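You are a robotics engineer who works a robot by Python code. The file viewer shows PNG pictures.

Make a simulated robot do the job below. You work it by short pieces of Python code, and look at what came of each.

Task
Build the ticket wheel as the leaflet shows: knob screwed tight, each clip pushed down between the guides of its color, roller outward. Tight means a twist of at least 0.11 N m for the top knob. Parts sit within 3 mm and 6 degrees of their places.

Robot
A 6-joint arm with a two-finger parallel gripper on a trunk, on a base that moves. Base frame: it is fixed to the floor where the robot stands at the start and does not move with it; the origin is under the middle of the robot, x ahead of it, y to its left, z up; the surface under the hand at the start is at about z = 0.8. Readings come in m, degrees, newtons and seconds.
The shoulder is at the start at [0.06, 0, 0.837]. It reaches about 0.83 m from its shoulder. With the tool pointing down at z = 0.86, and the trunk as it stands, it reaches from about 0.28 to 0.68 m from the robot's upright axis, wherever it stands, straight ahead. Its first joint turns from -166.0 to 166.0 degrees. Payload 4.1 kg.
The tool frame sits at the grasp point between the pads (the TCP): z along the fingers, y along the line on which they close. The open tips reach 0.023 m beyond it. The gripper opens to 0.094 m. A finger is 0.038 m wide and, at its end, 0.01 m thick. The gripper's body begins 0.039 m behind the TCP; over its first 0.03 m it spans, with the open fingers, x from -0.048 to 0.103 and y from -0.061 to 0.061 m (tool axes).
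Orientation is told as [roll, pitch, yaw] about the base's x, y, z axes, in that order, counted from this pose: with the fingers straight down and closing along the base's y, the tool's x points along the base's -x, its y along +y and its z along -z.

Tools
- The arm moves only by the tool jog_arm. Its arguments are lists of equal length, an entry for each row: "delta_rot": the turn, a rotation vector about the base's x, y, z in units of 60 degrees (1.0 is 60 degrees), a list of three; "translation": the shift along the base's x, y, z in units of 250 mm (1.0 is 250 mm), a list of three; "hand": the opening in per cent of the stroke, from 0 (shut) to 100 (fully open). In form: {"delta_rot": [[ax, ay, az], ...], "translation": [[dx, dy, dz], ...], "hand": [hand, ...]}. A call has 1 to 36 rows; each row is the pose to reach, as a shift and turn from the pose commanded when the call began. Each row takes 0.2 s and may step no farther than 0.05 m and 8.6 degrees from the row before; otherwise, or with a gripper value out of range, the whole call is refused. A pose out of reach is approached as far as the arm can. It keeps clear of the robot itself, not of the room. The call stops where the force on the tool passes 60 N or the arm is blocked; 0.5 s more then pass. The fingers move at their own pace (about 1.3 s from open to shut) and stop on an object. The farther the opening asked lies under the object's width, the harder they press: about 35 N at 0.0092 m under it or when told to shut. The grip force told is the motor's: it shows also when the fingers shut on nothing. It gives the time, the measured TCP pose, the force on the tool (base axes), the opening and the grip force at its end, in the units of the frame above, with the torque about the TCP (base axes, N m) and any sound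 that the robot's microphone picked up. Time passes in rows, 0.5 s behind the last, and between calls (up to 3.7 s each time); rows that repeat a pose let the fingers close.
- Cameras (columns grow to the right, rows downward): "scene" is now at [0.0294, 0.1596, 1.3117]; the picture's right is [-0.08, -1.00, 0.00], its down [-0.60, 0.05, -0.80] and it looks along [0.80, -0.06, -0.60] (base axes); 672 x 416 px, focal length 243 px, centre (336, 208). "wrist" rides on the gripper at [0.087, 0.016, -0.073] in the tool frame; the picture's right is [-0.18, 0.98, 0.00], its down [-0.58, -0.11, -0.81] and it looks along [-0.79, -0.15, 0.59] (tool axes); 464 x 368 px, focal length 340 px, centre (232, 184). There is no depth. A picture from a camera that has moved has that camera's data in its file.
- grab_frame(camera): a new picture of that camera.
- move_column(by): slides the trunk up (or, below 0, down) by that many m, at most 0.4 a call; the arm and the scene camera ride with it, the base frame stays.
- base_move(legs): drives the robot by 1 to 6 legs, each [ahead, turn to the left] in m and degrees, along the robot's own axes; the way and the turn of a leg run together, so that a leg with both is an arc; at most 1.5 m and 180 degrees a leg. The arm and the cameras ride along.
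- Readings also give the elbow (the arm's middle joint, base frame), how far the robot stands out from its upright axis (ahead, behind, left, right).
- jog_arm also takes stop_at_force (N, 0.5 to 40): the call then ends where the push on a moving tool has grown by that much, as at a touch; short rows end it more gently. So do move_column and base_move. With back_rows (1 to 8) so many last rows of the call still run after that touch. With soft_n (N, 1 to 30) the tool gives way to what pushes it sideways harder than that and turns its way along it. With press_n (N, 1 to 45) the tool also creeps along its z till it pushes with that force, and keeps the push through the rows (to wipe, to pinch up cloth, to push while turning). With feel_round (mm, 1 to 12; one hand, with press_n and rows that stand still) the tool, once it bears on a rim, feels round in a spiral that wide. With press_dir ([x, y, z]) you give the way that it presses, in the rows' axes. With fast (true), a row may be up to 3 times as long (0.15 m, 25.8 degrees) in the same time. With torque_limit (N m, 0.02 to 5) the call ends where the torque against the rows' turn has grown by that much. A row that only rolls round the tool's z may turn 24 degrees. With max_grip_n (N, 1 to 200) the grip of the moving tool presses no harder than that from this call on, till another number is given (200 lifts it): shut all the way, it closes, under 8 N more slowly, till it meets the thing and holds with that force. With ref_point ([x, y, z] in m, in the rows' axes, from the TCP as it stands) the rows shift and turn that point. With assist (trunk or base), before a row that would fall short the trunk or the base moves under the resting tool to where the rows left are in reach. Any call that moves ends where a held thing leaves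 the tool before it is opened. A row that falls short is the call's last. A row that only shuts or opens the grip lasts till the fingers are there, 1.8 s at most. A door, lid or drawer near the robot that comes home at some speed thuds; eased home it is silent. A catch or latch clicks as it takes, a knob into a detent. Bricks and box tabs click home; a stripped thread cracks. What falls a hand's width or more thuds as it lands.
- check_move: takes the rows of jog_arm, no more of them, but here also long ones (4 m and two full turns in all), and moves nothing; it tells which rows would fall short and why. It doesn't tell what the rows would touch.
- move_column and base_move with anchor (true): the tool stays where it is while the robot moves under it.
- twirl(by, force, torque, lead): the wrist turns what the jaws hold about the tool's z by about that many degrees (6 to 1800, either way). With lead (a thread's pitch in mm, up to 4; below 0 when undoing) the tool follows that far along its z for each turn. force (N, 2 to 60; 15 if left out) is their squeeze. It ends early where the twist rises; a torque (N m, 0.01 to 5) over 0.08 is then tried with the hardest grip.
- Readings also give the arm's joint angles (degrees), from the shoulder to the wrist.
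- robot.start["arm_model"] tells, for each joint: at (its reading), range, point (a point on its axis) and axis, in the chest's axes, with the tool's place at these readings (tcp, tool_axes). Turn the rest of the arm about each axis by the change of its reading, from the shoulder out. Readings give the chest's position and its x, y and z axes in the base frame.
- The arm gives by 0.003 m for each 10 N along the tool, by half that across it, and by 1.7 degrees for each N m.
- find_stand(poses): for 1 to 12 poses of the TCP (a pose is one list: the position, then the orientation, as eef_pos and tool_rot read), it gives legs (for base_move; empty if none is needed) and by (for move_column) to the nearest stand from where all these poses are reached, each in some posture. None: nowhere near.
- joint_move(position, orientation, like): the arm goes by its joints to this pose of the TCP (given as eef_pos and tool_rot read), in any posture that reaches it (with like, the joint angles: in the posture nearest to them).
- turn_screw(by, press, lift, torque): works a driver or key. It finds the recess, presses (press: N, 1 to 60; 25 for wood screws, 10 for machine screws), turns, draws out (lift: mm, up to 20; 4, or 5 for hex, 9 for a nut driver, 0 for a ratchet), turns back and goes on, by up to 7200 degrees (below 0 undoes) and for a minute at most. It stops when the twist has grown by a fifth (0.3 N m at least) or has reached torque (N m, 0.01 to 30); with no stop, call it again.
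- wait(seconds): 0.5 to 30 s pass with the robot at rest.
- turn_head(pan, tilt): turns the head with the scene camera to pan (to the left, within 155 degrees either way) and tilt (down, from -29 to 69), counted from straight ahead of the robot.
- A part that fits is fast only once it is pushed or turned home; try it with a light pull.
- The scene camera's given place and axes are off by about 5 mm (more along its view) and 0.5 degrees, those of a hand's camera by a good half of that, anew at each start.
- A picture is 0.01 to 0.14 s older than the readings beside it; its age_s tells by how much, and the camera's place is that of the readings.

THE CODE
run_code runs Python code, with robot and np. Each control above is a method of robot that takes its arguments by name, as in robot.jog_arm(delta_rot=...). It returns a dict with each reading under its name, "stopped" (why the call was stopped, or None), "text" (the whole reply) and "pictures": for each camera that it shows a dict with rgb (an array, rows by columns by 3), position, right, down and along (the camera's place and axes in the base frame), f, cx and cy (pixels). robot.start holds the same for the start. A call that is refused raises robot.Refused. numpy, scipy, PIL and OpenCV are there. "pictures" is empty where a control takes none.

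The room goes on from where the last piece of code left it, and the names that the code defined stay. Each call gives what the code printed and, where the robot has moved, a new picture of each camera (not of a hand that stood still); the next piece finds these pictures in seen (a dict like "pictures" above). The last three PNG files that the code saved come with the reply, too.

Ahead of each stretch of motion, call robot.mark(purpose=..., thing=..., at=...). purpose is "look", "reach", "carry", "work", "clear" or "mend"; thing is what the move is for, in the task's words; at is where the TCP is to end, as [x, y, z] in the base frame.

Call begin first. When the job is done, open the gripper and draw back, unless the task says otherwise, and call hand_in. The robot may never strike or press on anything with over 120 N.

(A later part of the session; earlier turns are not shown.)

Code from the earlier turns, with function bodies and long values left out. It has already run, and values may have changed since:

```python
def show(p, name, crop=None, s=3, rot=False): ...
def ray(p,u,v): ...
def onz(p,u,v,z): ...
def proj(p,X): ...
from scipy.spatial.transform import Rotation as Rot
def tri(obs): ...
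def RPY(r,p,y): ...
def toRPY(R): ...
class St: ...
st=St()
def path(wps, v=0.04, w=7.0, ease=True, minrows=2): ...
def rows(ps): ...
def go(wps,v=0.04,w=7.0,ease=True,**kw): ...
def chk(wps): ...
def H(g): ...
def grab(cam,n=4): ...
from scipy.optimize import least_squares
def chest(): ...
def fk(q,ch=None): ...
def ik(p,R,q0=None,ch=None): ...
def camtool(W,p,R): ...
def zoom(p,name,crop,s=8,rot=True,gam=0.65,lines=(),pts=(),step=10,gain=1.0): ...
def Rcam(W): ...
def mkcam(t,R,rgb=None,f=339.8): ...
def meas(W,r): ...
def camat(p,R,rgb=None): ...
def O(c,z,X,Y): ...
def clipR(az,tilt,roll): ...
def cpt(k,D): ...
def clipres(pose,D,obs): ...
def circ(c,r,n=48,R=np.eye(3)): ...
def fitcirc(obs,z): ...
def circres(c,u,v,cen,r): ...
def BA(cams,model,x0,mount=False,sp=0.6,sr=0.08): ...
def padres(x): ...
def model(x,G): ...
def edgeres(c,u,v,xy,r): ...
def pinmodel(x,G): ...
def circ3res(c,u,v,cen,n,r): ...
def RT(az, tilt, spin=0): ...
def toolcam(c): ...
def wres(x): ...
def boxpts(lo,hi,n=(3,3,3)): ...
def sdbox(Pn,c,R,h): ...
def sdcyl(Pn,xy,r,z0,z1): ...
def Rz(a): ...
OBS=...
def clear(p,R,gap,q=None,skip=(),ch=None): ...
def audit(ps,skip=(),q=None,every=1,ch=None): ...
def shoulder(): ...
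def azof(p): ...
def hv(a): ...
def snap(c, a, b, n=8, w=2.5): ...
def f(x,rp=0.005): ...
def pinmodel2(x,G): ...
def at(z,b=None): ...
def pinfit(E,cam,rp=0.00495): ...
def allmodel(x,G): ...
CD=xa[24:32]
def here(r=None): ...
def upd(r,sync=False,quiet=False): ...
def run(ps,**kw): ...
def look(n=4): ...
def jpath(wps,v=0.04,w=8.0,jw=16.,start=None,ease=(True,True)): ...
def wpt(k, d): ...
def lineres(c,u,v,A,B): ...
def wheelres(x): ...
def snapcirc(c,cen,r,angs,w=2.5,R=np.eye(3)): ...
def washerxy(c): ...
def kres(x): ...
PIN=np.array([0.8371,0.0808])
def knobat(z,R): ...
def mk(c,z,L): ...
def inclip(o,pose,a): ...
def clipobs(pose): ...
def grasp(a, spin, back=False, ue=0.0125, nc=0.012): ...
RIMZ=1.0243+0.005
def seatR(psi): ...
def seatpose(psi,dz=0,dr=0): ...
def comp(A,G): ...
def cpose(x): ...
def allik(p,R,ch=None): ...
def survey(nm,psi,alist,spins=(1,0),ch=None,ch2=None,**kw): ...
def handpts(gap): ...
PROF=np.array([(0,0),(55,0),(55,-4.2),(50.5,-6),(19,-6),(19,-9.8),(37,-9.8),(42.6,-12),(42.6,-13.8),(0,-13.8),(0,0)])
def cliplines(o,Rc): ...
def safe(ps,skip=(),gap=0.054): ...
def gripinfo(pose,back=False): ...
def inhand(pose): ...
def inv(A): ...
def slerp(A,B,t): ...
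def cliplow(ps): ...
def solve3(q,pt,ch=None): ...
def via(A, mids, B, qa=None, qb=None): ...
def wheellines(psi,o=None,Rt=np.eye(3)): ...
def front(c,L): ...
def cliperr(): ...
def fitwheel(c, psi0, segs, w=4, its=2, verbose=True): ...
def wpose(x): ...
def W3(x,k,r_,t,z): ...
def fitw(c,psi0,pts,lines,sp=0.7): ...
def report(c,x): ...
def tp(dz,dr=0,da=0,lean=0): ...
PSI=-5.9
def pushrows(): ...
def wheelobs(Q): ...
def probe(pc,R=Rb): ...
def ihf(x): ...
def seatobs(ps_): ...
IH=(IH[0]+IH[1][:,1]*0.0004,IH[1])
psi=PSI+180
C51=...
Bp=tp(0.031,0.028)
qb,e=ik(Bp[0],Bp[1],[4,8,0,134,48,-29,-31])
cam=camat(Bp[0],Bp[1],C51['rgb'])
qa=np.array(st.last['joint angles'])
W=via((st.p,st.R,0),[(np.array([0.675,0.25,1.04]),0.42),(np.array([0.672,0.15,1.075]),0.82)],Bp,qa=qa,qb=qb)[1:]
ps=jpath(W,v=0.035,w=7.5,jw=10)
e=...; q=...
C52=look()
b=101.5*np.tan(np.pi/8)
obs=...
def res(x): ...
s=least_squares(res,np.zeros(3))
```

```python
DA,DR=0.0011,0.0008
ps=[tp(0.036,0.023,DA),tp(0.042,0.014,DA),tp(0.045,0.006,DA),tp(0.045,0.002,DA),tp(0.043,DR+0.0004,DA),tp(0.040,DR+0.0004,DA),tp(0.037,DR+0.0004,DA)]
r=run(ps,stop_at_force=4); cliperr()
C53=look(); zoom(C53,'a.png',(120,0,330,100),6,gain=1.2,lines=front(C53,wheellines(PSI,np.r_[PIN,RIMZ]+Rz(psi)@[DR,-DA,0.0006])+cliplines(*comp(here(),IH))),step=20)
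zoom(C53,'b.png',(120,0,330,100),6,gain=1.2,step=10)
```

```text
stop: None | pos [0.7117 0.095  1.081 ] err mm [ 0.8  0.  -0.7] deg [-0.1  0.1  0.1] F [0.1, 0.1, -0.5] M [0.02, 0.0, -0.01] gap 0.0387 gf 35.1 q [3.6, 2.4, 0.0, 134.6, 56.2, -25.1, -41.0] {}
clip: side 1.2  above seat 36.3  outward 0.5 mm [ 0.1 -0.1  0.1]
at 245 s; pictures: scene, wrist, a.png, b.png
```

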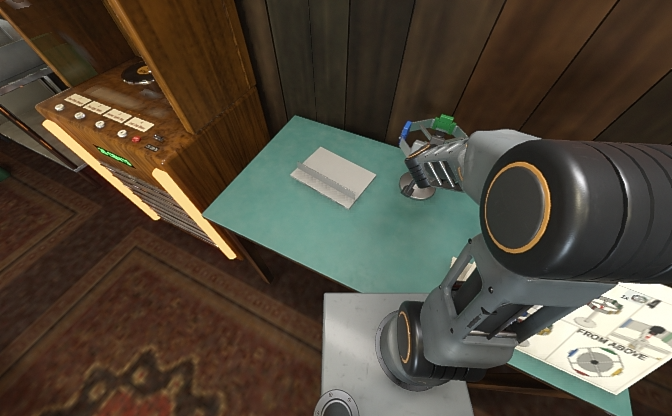

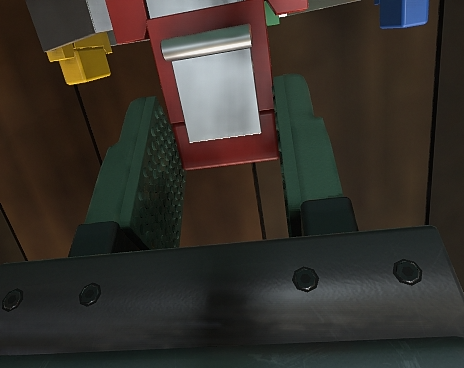

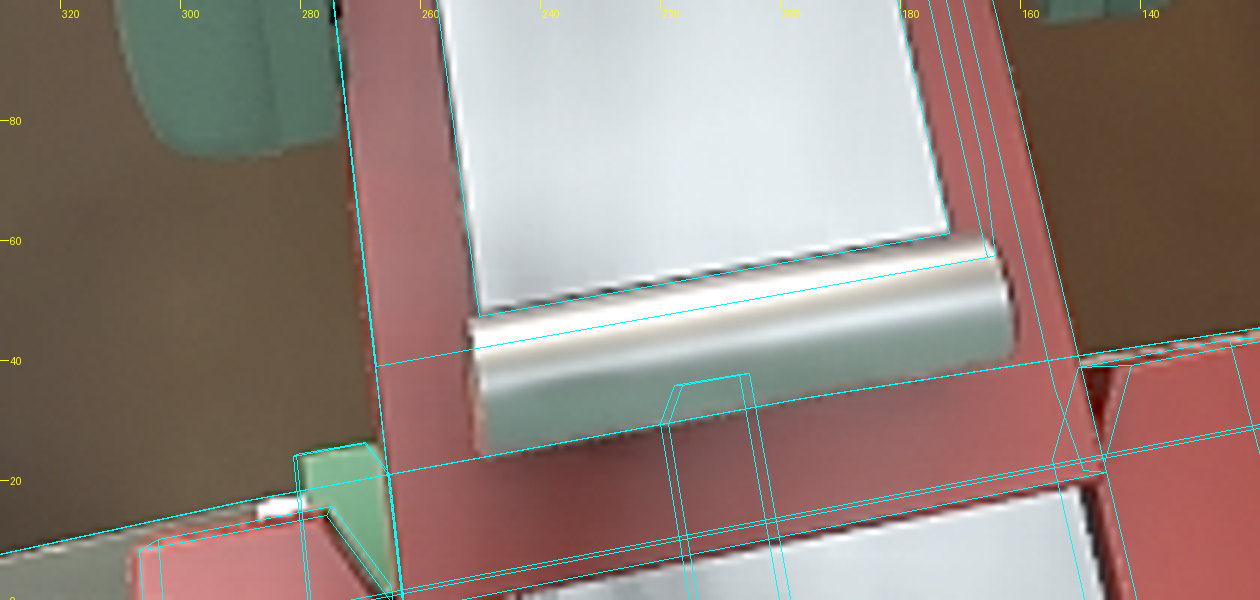

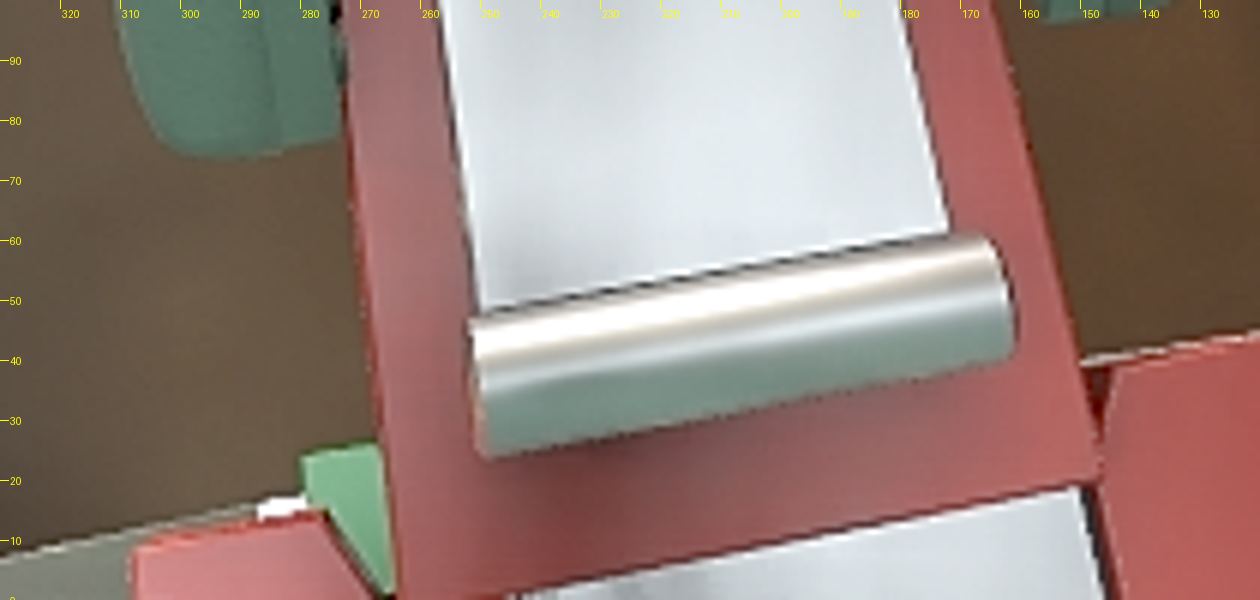

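```python
DA=0.0015
robot.mark(purpose='work',thing='red clip',at=[float(v) for v in tp(0,DR,DA)[0]])
ps=[tp(z,DR+(0.0005 if z>0.028 else 0.0002),DA) for z in (0.034,0.030,0.026,0.021,0.016,0.011,0.006,0.002)]+[tp(-0.001,DR,DA,lean=.5),tp(-0.004,DR,DA,lean=1.6),tp(-0.006,DR,DA,lean=2.0),tp(-0.0075,DR,DA,lean=2.1)]
r=run(ps,stop_at_force=9); cliperr()
C54=look(); zoom(C54,'a.png',(60,0,400,240),3.5,gain=1.2,step=20)
```

```text
stop: stopped in row 12: the force on the tool changed by as much as was asked; the commanded pose now lies on the row's line, as far along as the tool got | pos [0.7108 0.096  1.0398] err mm [ 0.3  0.6 -0. ] deg [-0.2 -1.  -0.4] F [1.8, -1.0, 2.2] M [-0.05, -0.11, -0.02] gap 0.0387 gf 35.2 q [2.9, 9.6, 0.0, 137.4, 41.6, -34.8, -24.1] {}
clip: side 1.9  above seat -3.6  outward -0.7 mm [-3.   0.4  0.1]
at 248 s; pictures: scene, wrist, a.png
```

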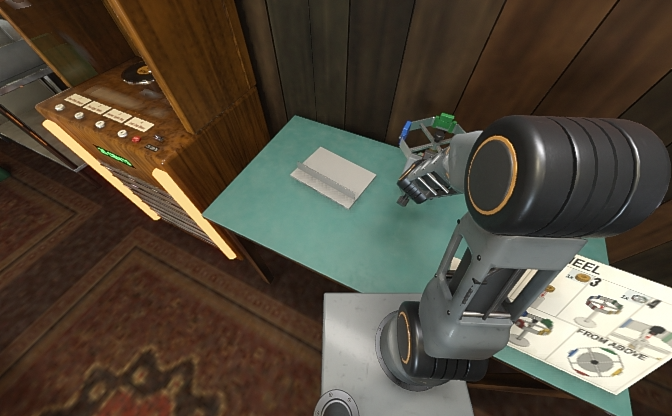

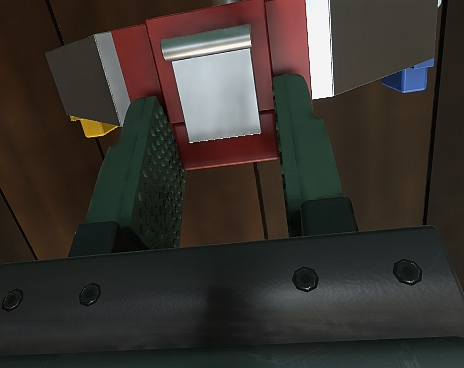

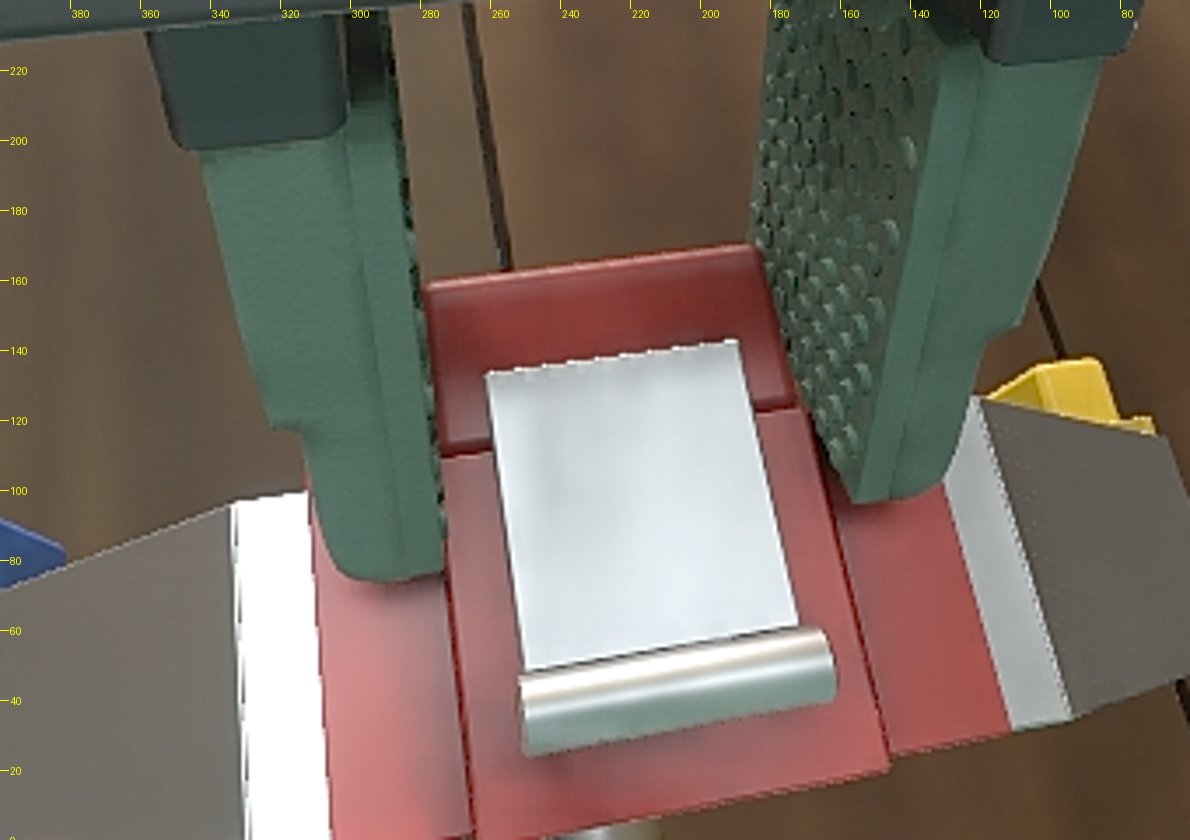

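```python
st.R=here()[1]
robot.mark(purpose='clear',thing='red clip',at=[0.66,0.10,1.09])
run([tp(0.0003,DR,DA,lean=0.5)]); cliperr()
run([(st.p,st.R,H(0.060))])
C55=look(); off=Rz(psi)@[DR,-DA,0]
o,Rc=seatpose(psi)
zoom(C55,'a.png',(60,0,400,240),3.5,gain=1.2,step=20,lines=front(C55,wheellines(PSI,np.r_[PIN,RIMZ]+off)+cliplines(o+off,Rc)))
zoom(C55,'b.png',(60,0,400,240),3.5,gain=1.2,step=20)
```

```text
stop: None | pos [0.7126 0.0948 1.0442] err mm [ 1.5 -0.6 -0.6] deg [0.2 0.5 0.2] F [3.9, -1.9, 1.2] M [-0.08, -0.24, -0.07] gap 0.0387 gf 35.3 q [3.7, 8.1, 0.0, 136.2, 45.1, -29.5, -28.5] {}
clip: side 1.2  above seat -0.6  outward -0.5 mm [ 0.1 -0.2 -0.1]
stop: None | pos [0.7124 0.095  1.0442] err mm [ 1.3 -0.3 -0.6] deg [0.1 0.5 0.2] F [-1.1, -0.3, 0.0] M [0.02, -0.02, 0.01] gap 0.0596 gf 0.1 q [3.7, 8.1, 0.0, 136.2, 44.8, -29.6, -28.3] {'mean force': [0.03, 0.19, 0.6]}
at 250 s; pictures: scene, wrist, a.png, b.png
```

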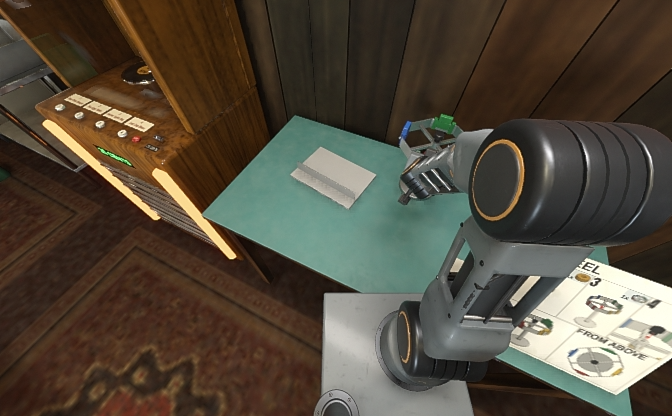

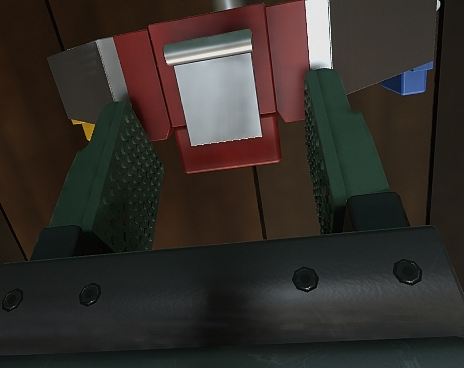

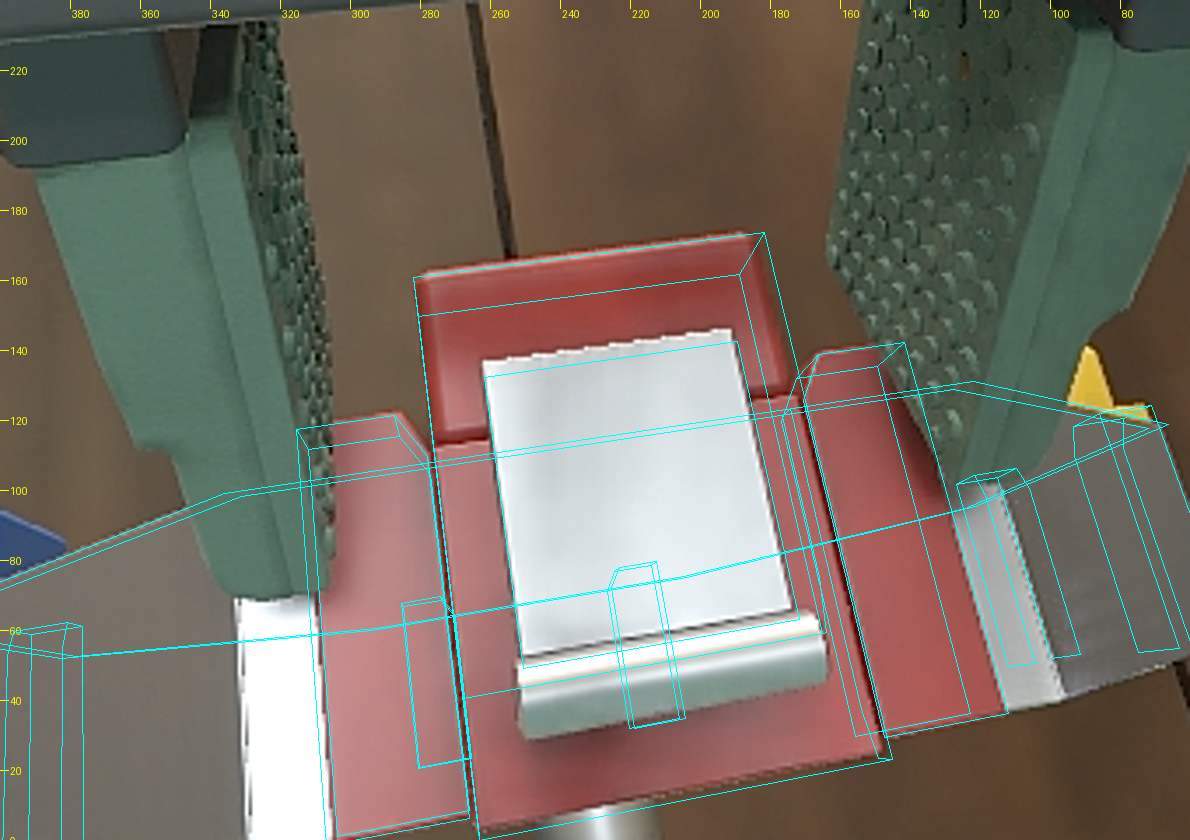

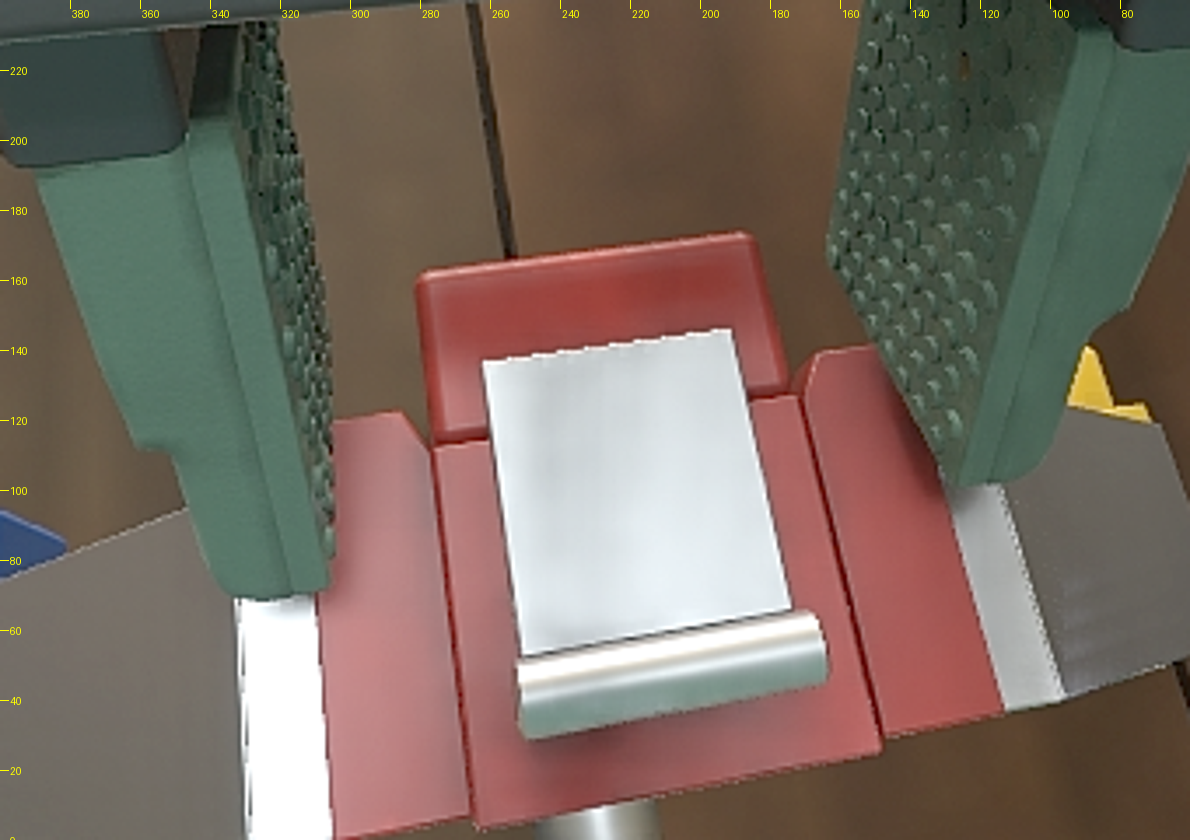

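```python
OBS['redclip']=seatobs(psi)
z=st.R[:,2]; s1=(st.p-z*0.006,st.R,H(0.060))
A=(st.p-z*0.04,st.R,H(0.060)); qa,_=ik(A[0],A[1]); qe=qa+np.array([20,-8,0,2,0,0,0]); pe,Re,_=fk(qe); Re=Rot.from_matrix(Re).as_matrix(); print(qa.round(),pe)
ps=[s1]+jpath([A+(qa,),(pe,Re,100,qe)],v=0.03,start=s1)
if safe(ps,gap=0.06):
    robot.mark(purpose='clear',thing='red clip',at=[float(v) for v in pe])
    r=run(ps); print(clear(*here(),0.094,np.array(r['joint angles']))[:4])
    S=grab('scene'); zoom(S,'a.png',(380,95,500,215),8,rot=False)
    C56=look(); zoom(C56,'b.png',(0,0,464,368),2.4,gain=1.2,step=20)
```

```text
[  0.  -0.   0. 142.  53. -30. -35.] [ 0.6692 -0.0456  1.1073]
10 every row is in reach [ 20.  -8.   0. 144.  53. -30. -35.] [7.2, 12.2, 32.8, 42.1, 43.2, 42.8, 53.0, 42.0, 33.4, 31.0] (31.0, 'body', 'leaflet')
stop: None | pos [ 0.668  -0.0447  1.1082] err mm [-1.3  0.9  0.9] deg [0.6 0.8 0.6] F [-0.1, 0.4, 0.0] M [0.0, 0.01, -0.01] gap 0.0939 gf 0.1 q [20.8, -8.8, 0.0, 143.6, 53.7, -28.0, -35.9] {}
[(32.0, 'body', 'leaflet'), (58.5, 'fingers', 'leaflet'), (66.2, 'wrist', 'leaflet'), (68.0, 'fingers', 'wheel')]
at 252 s; pictures: scene, wrist, a.png, b.png
```

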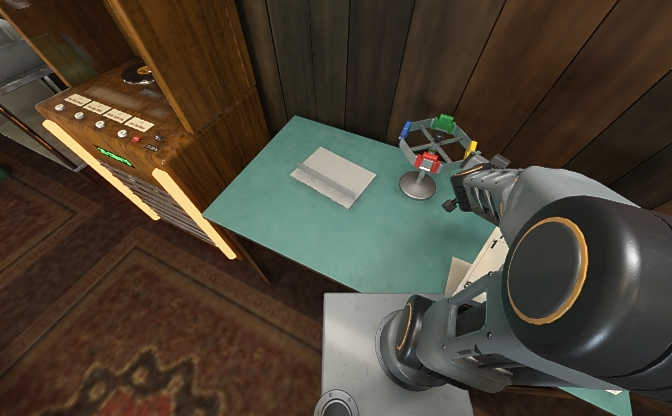

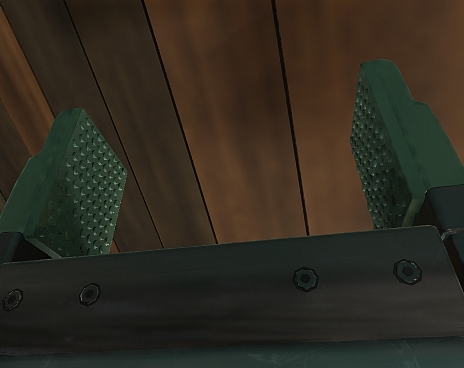

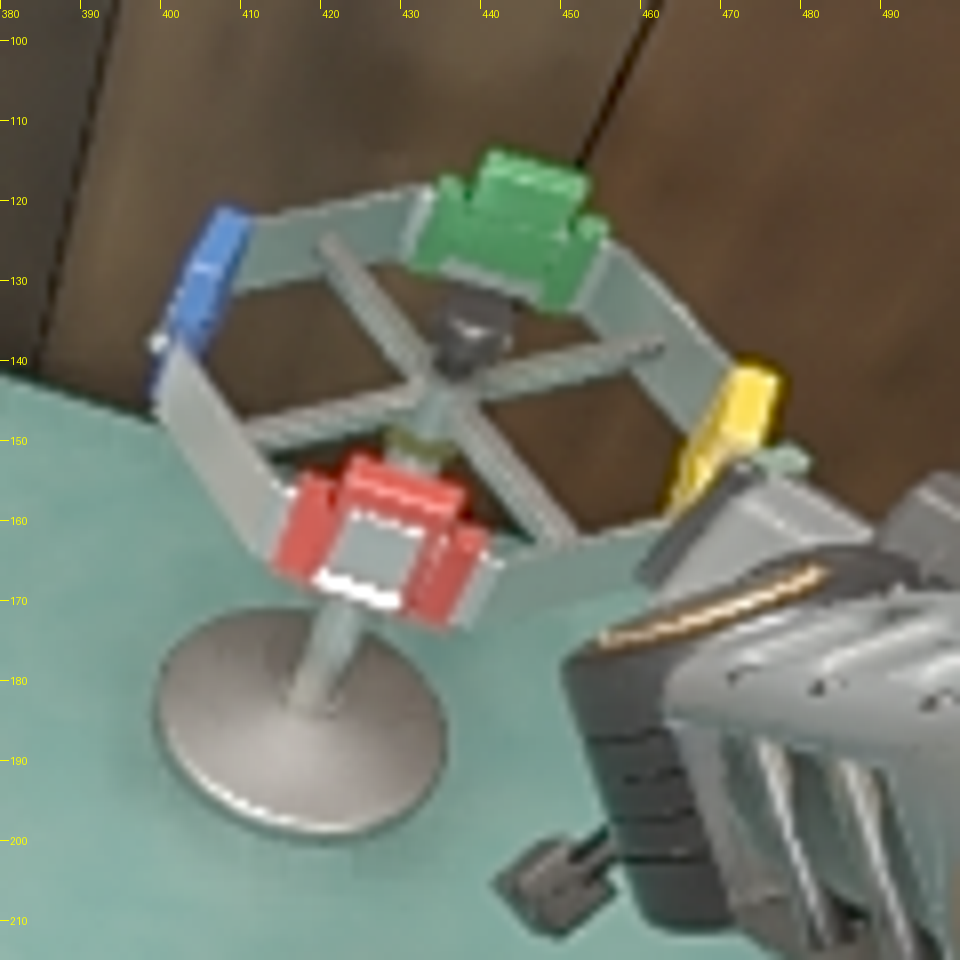

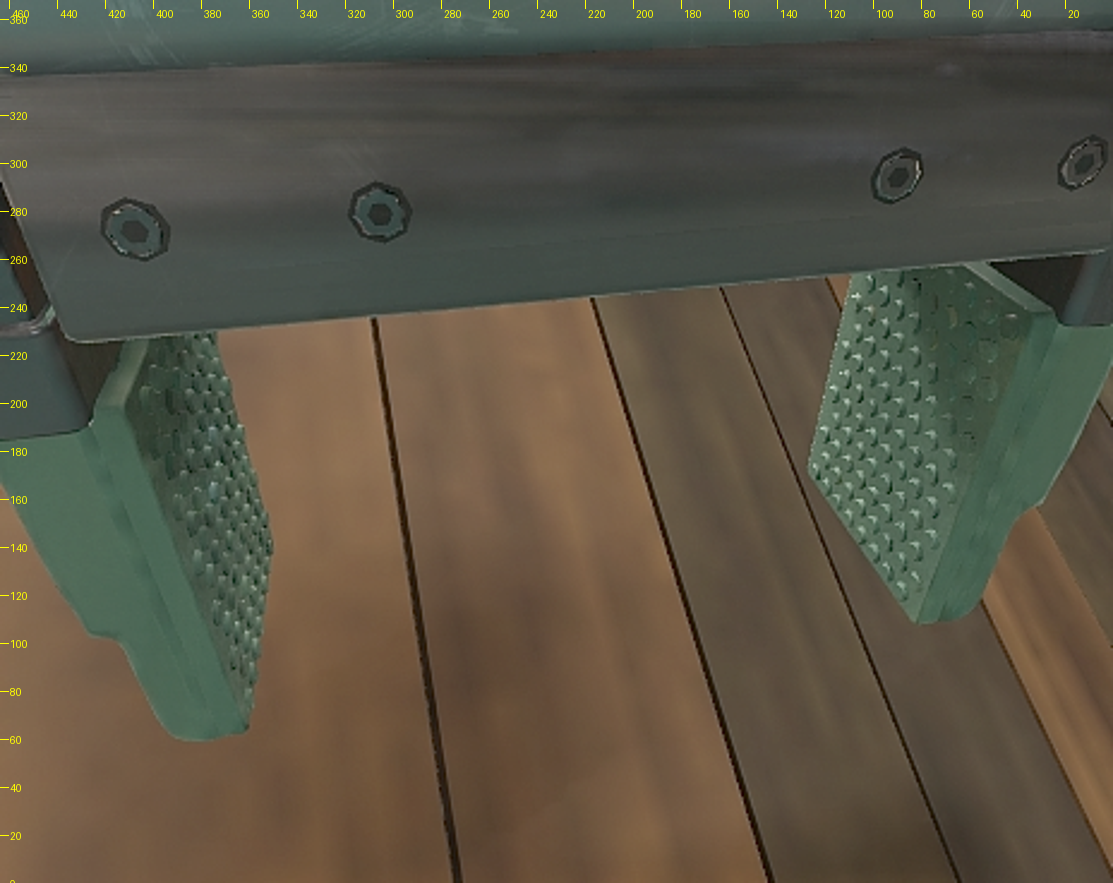

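Request:
hand_in()

```text
Handed in.
```

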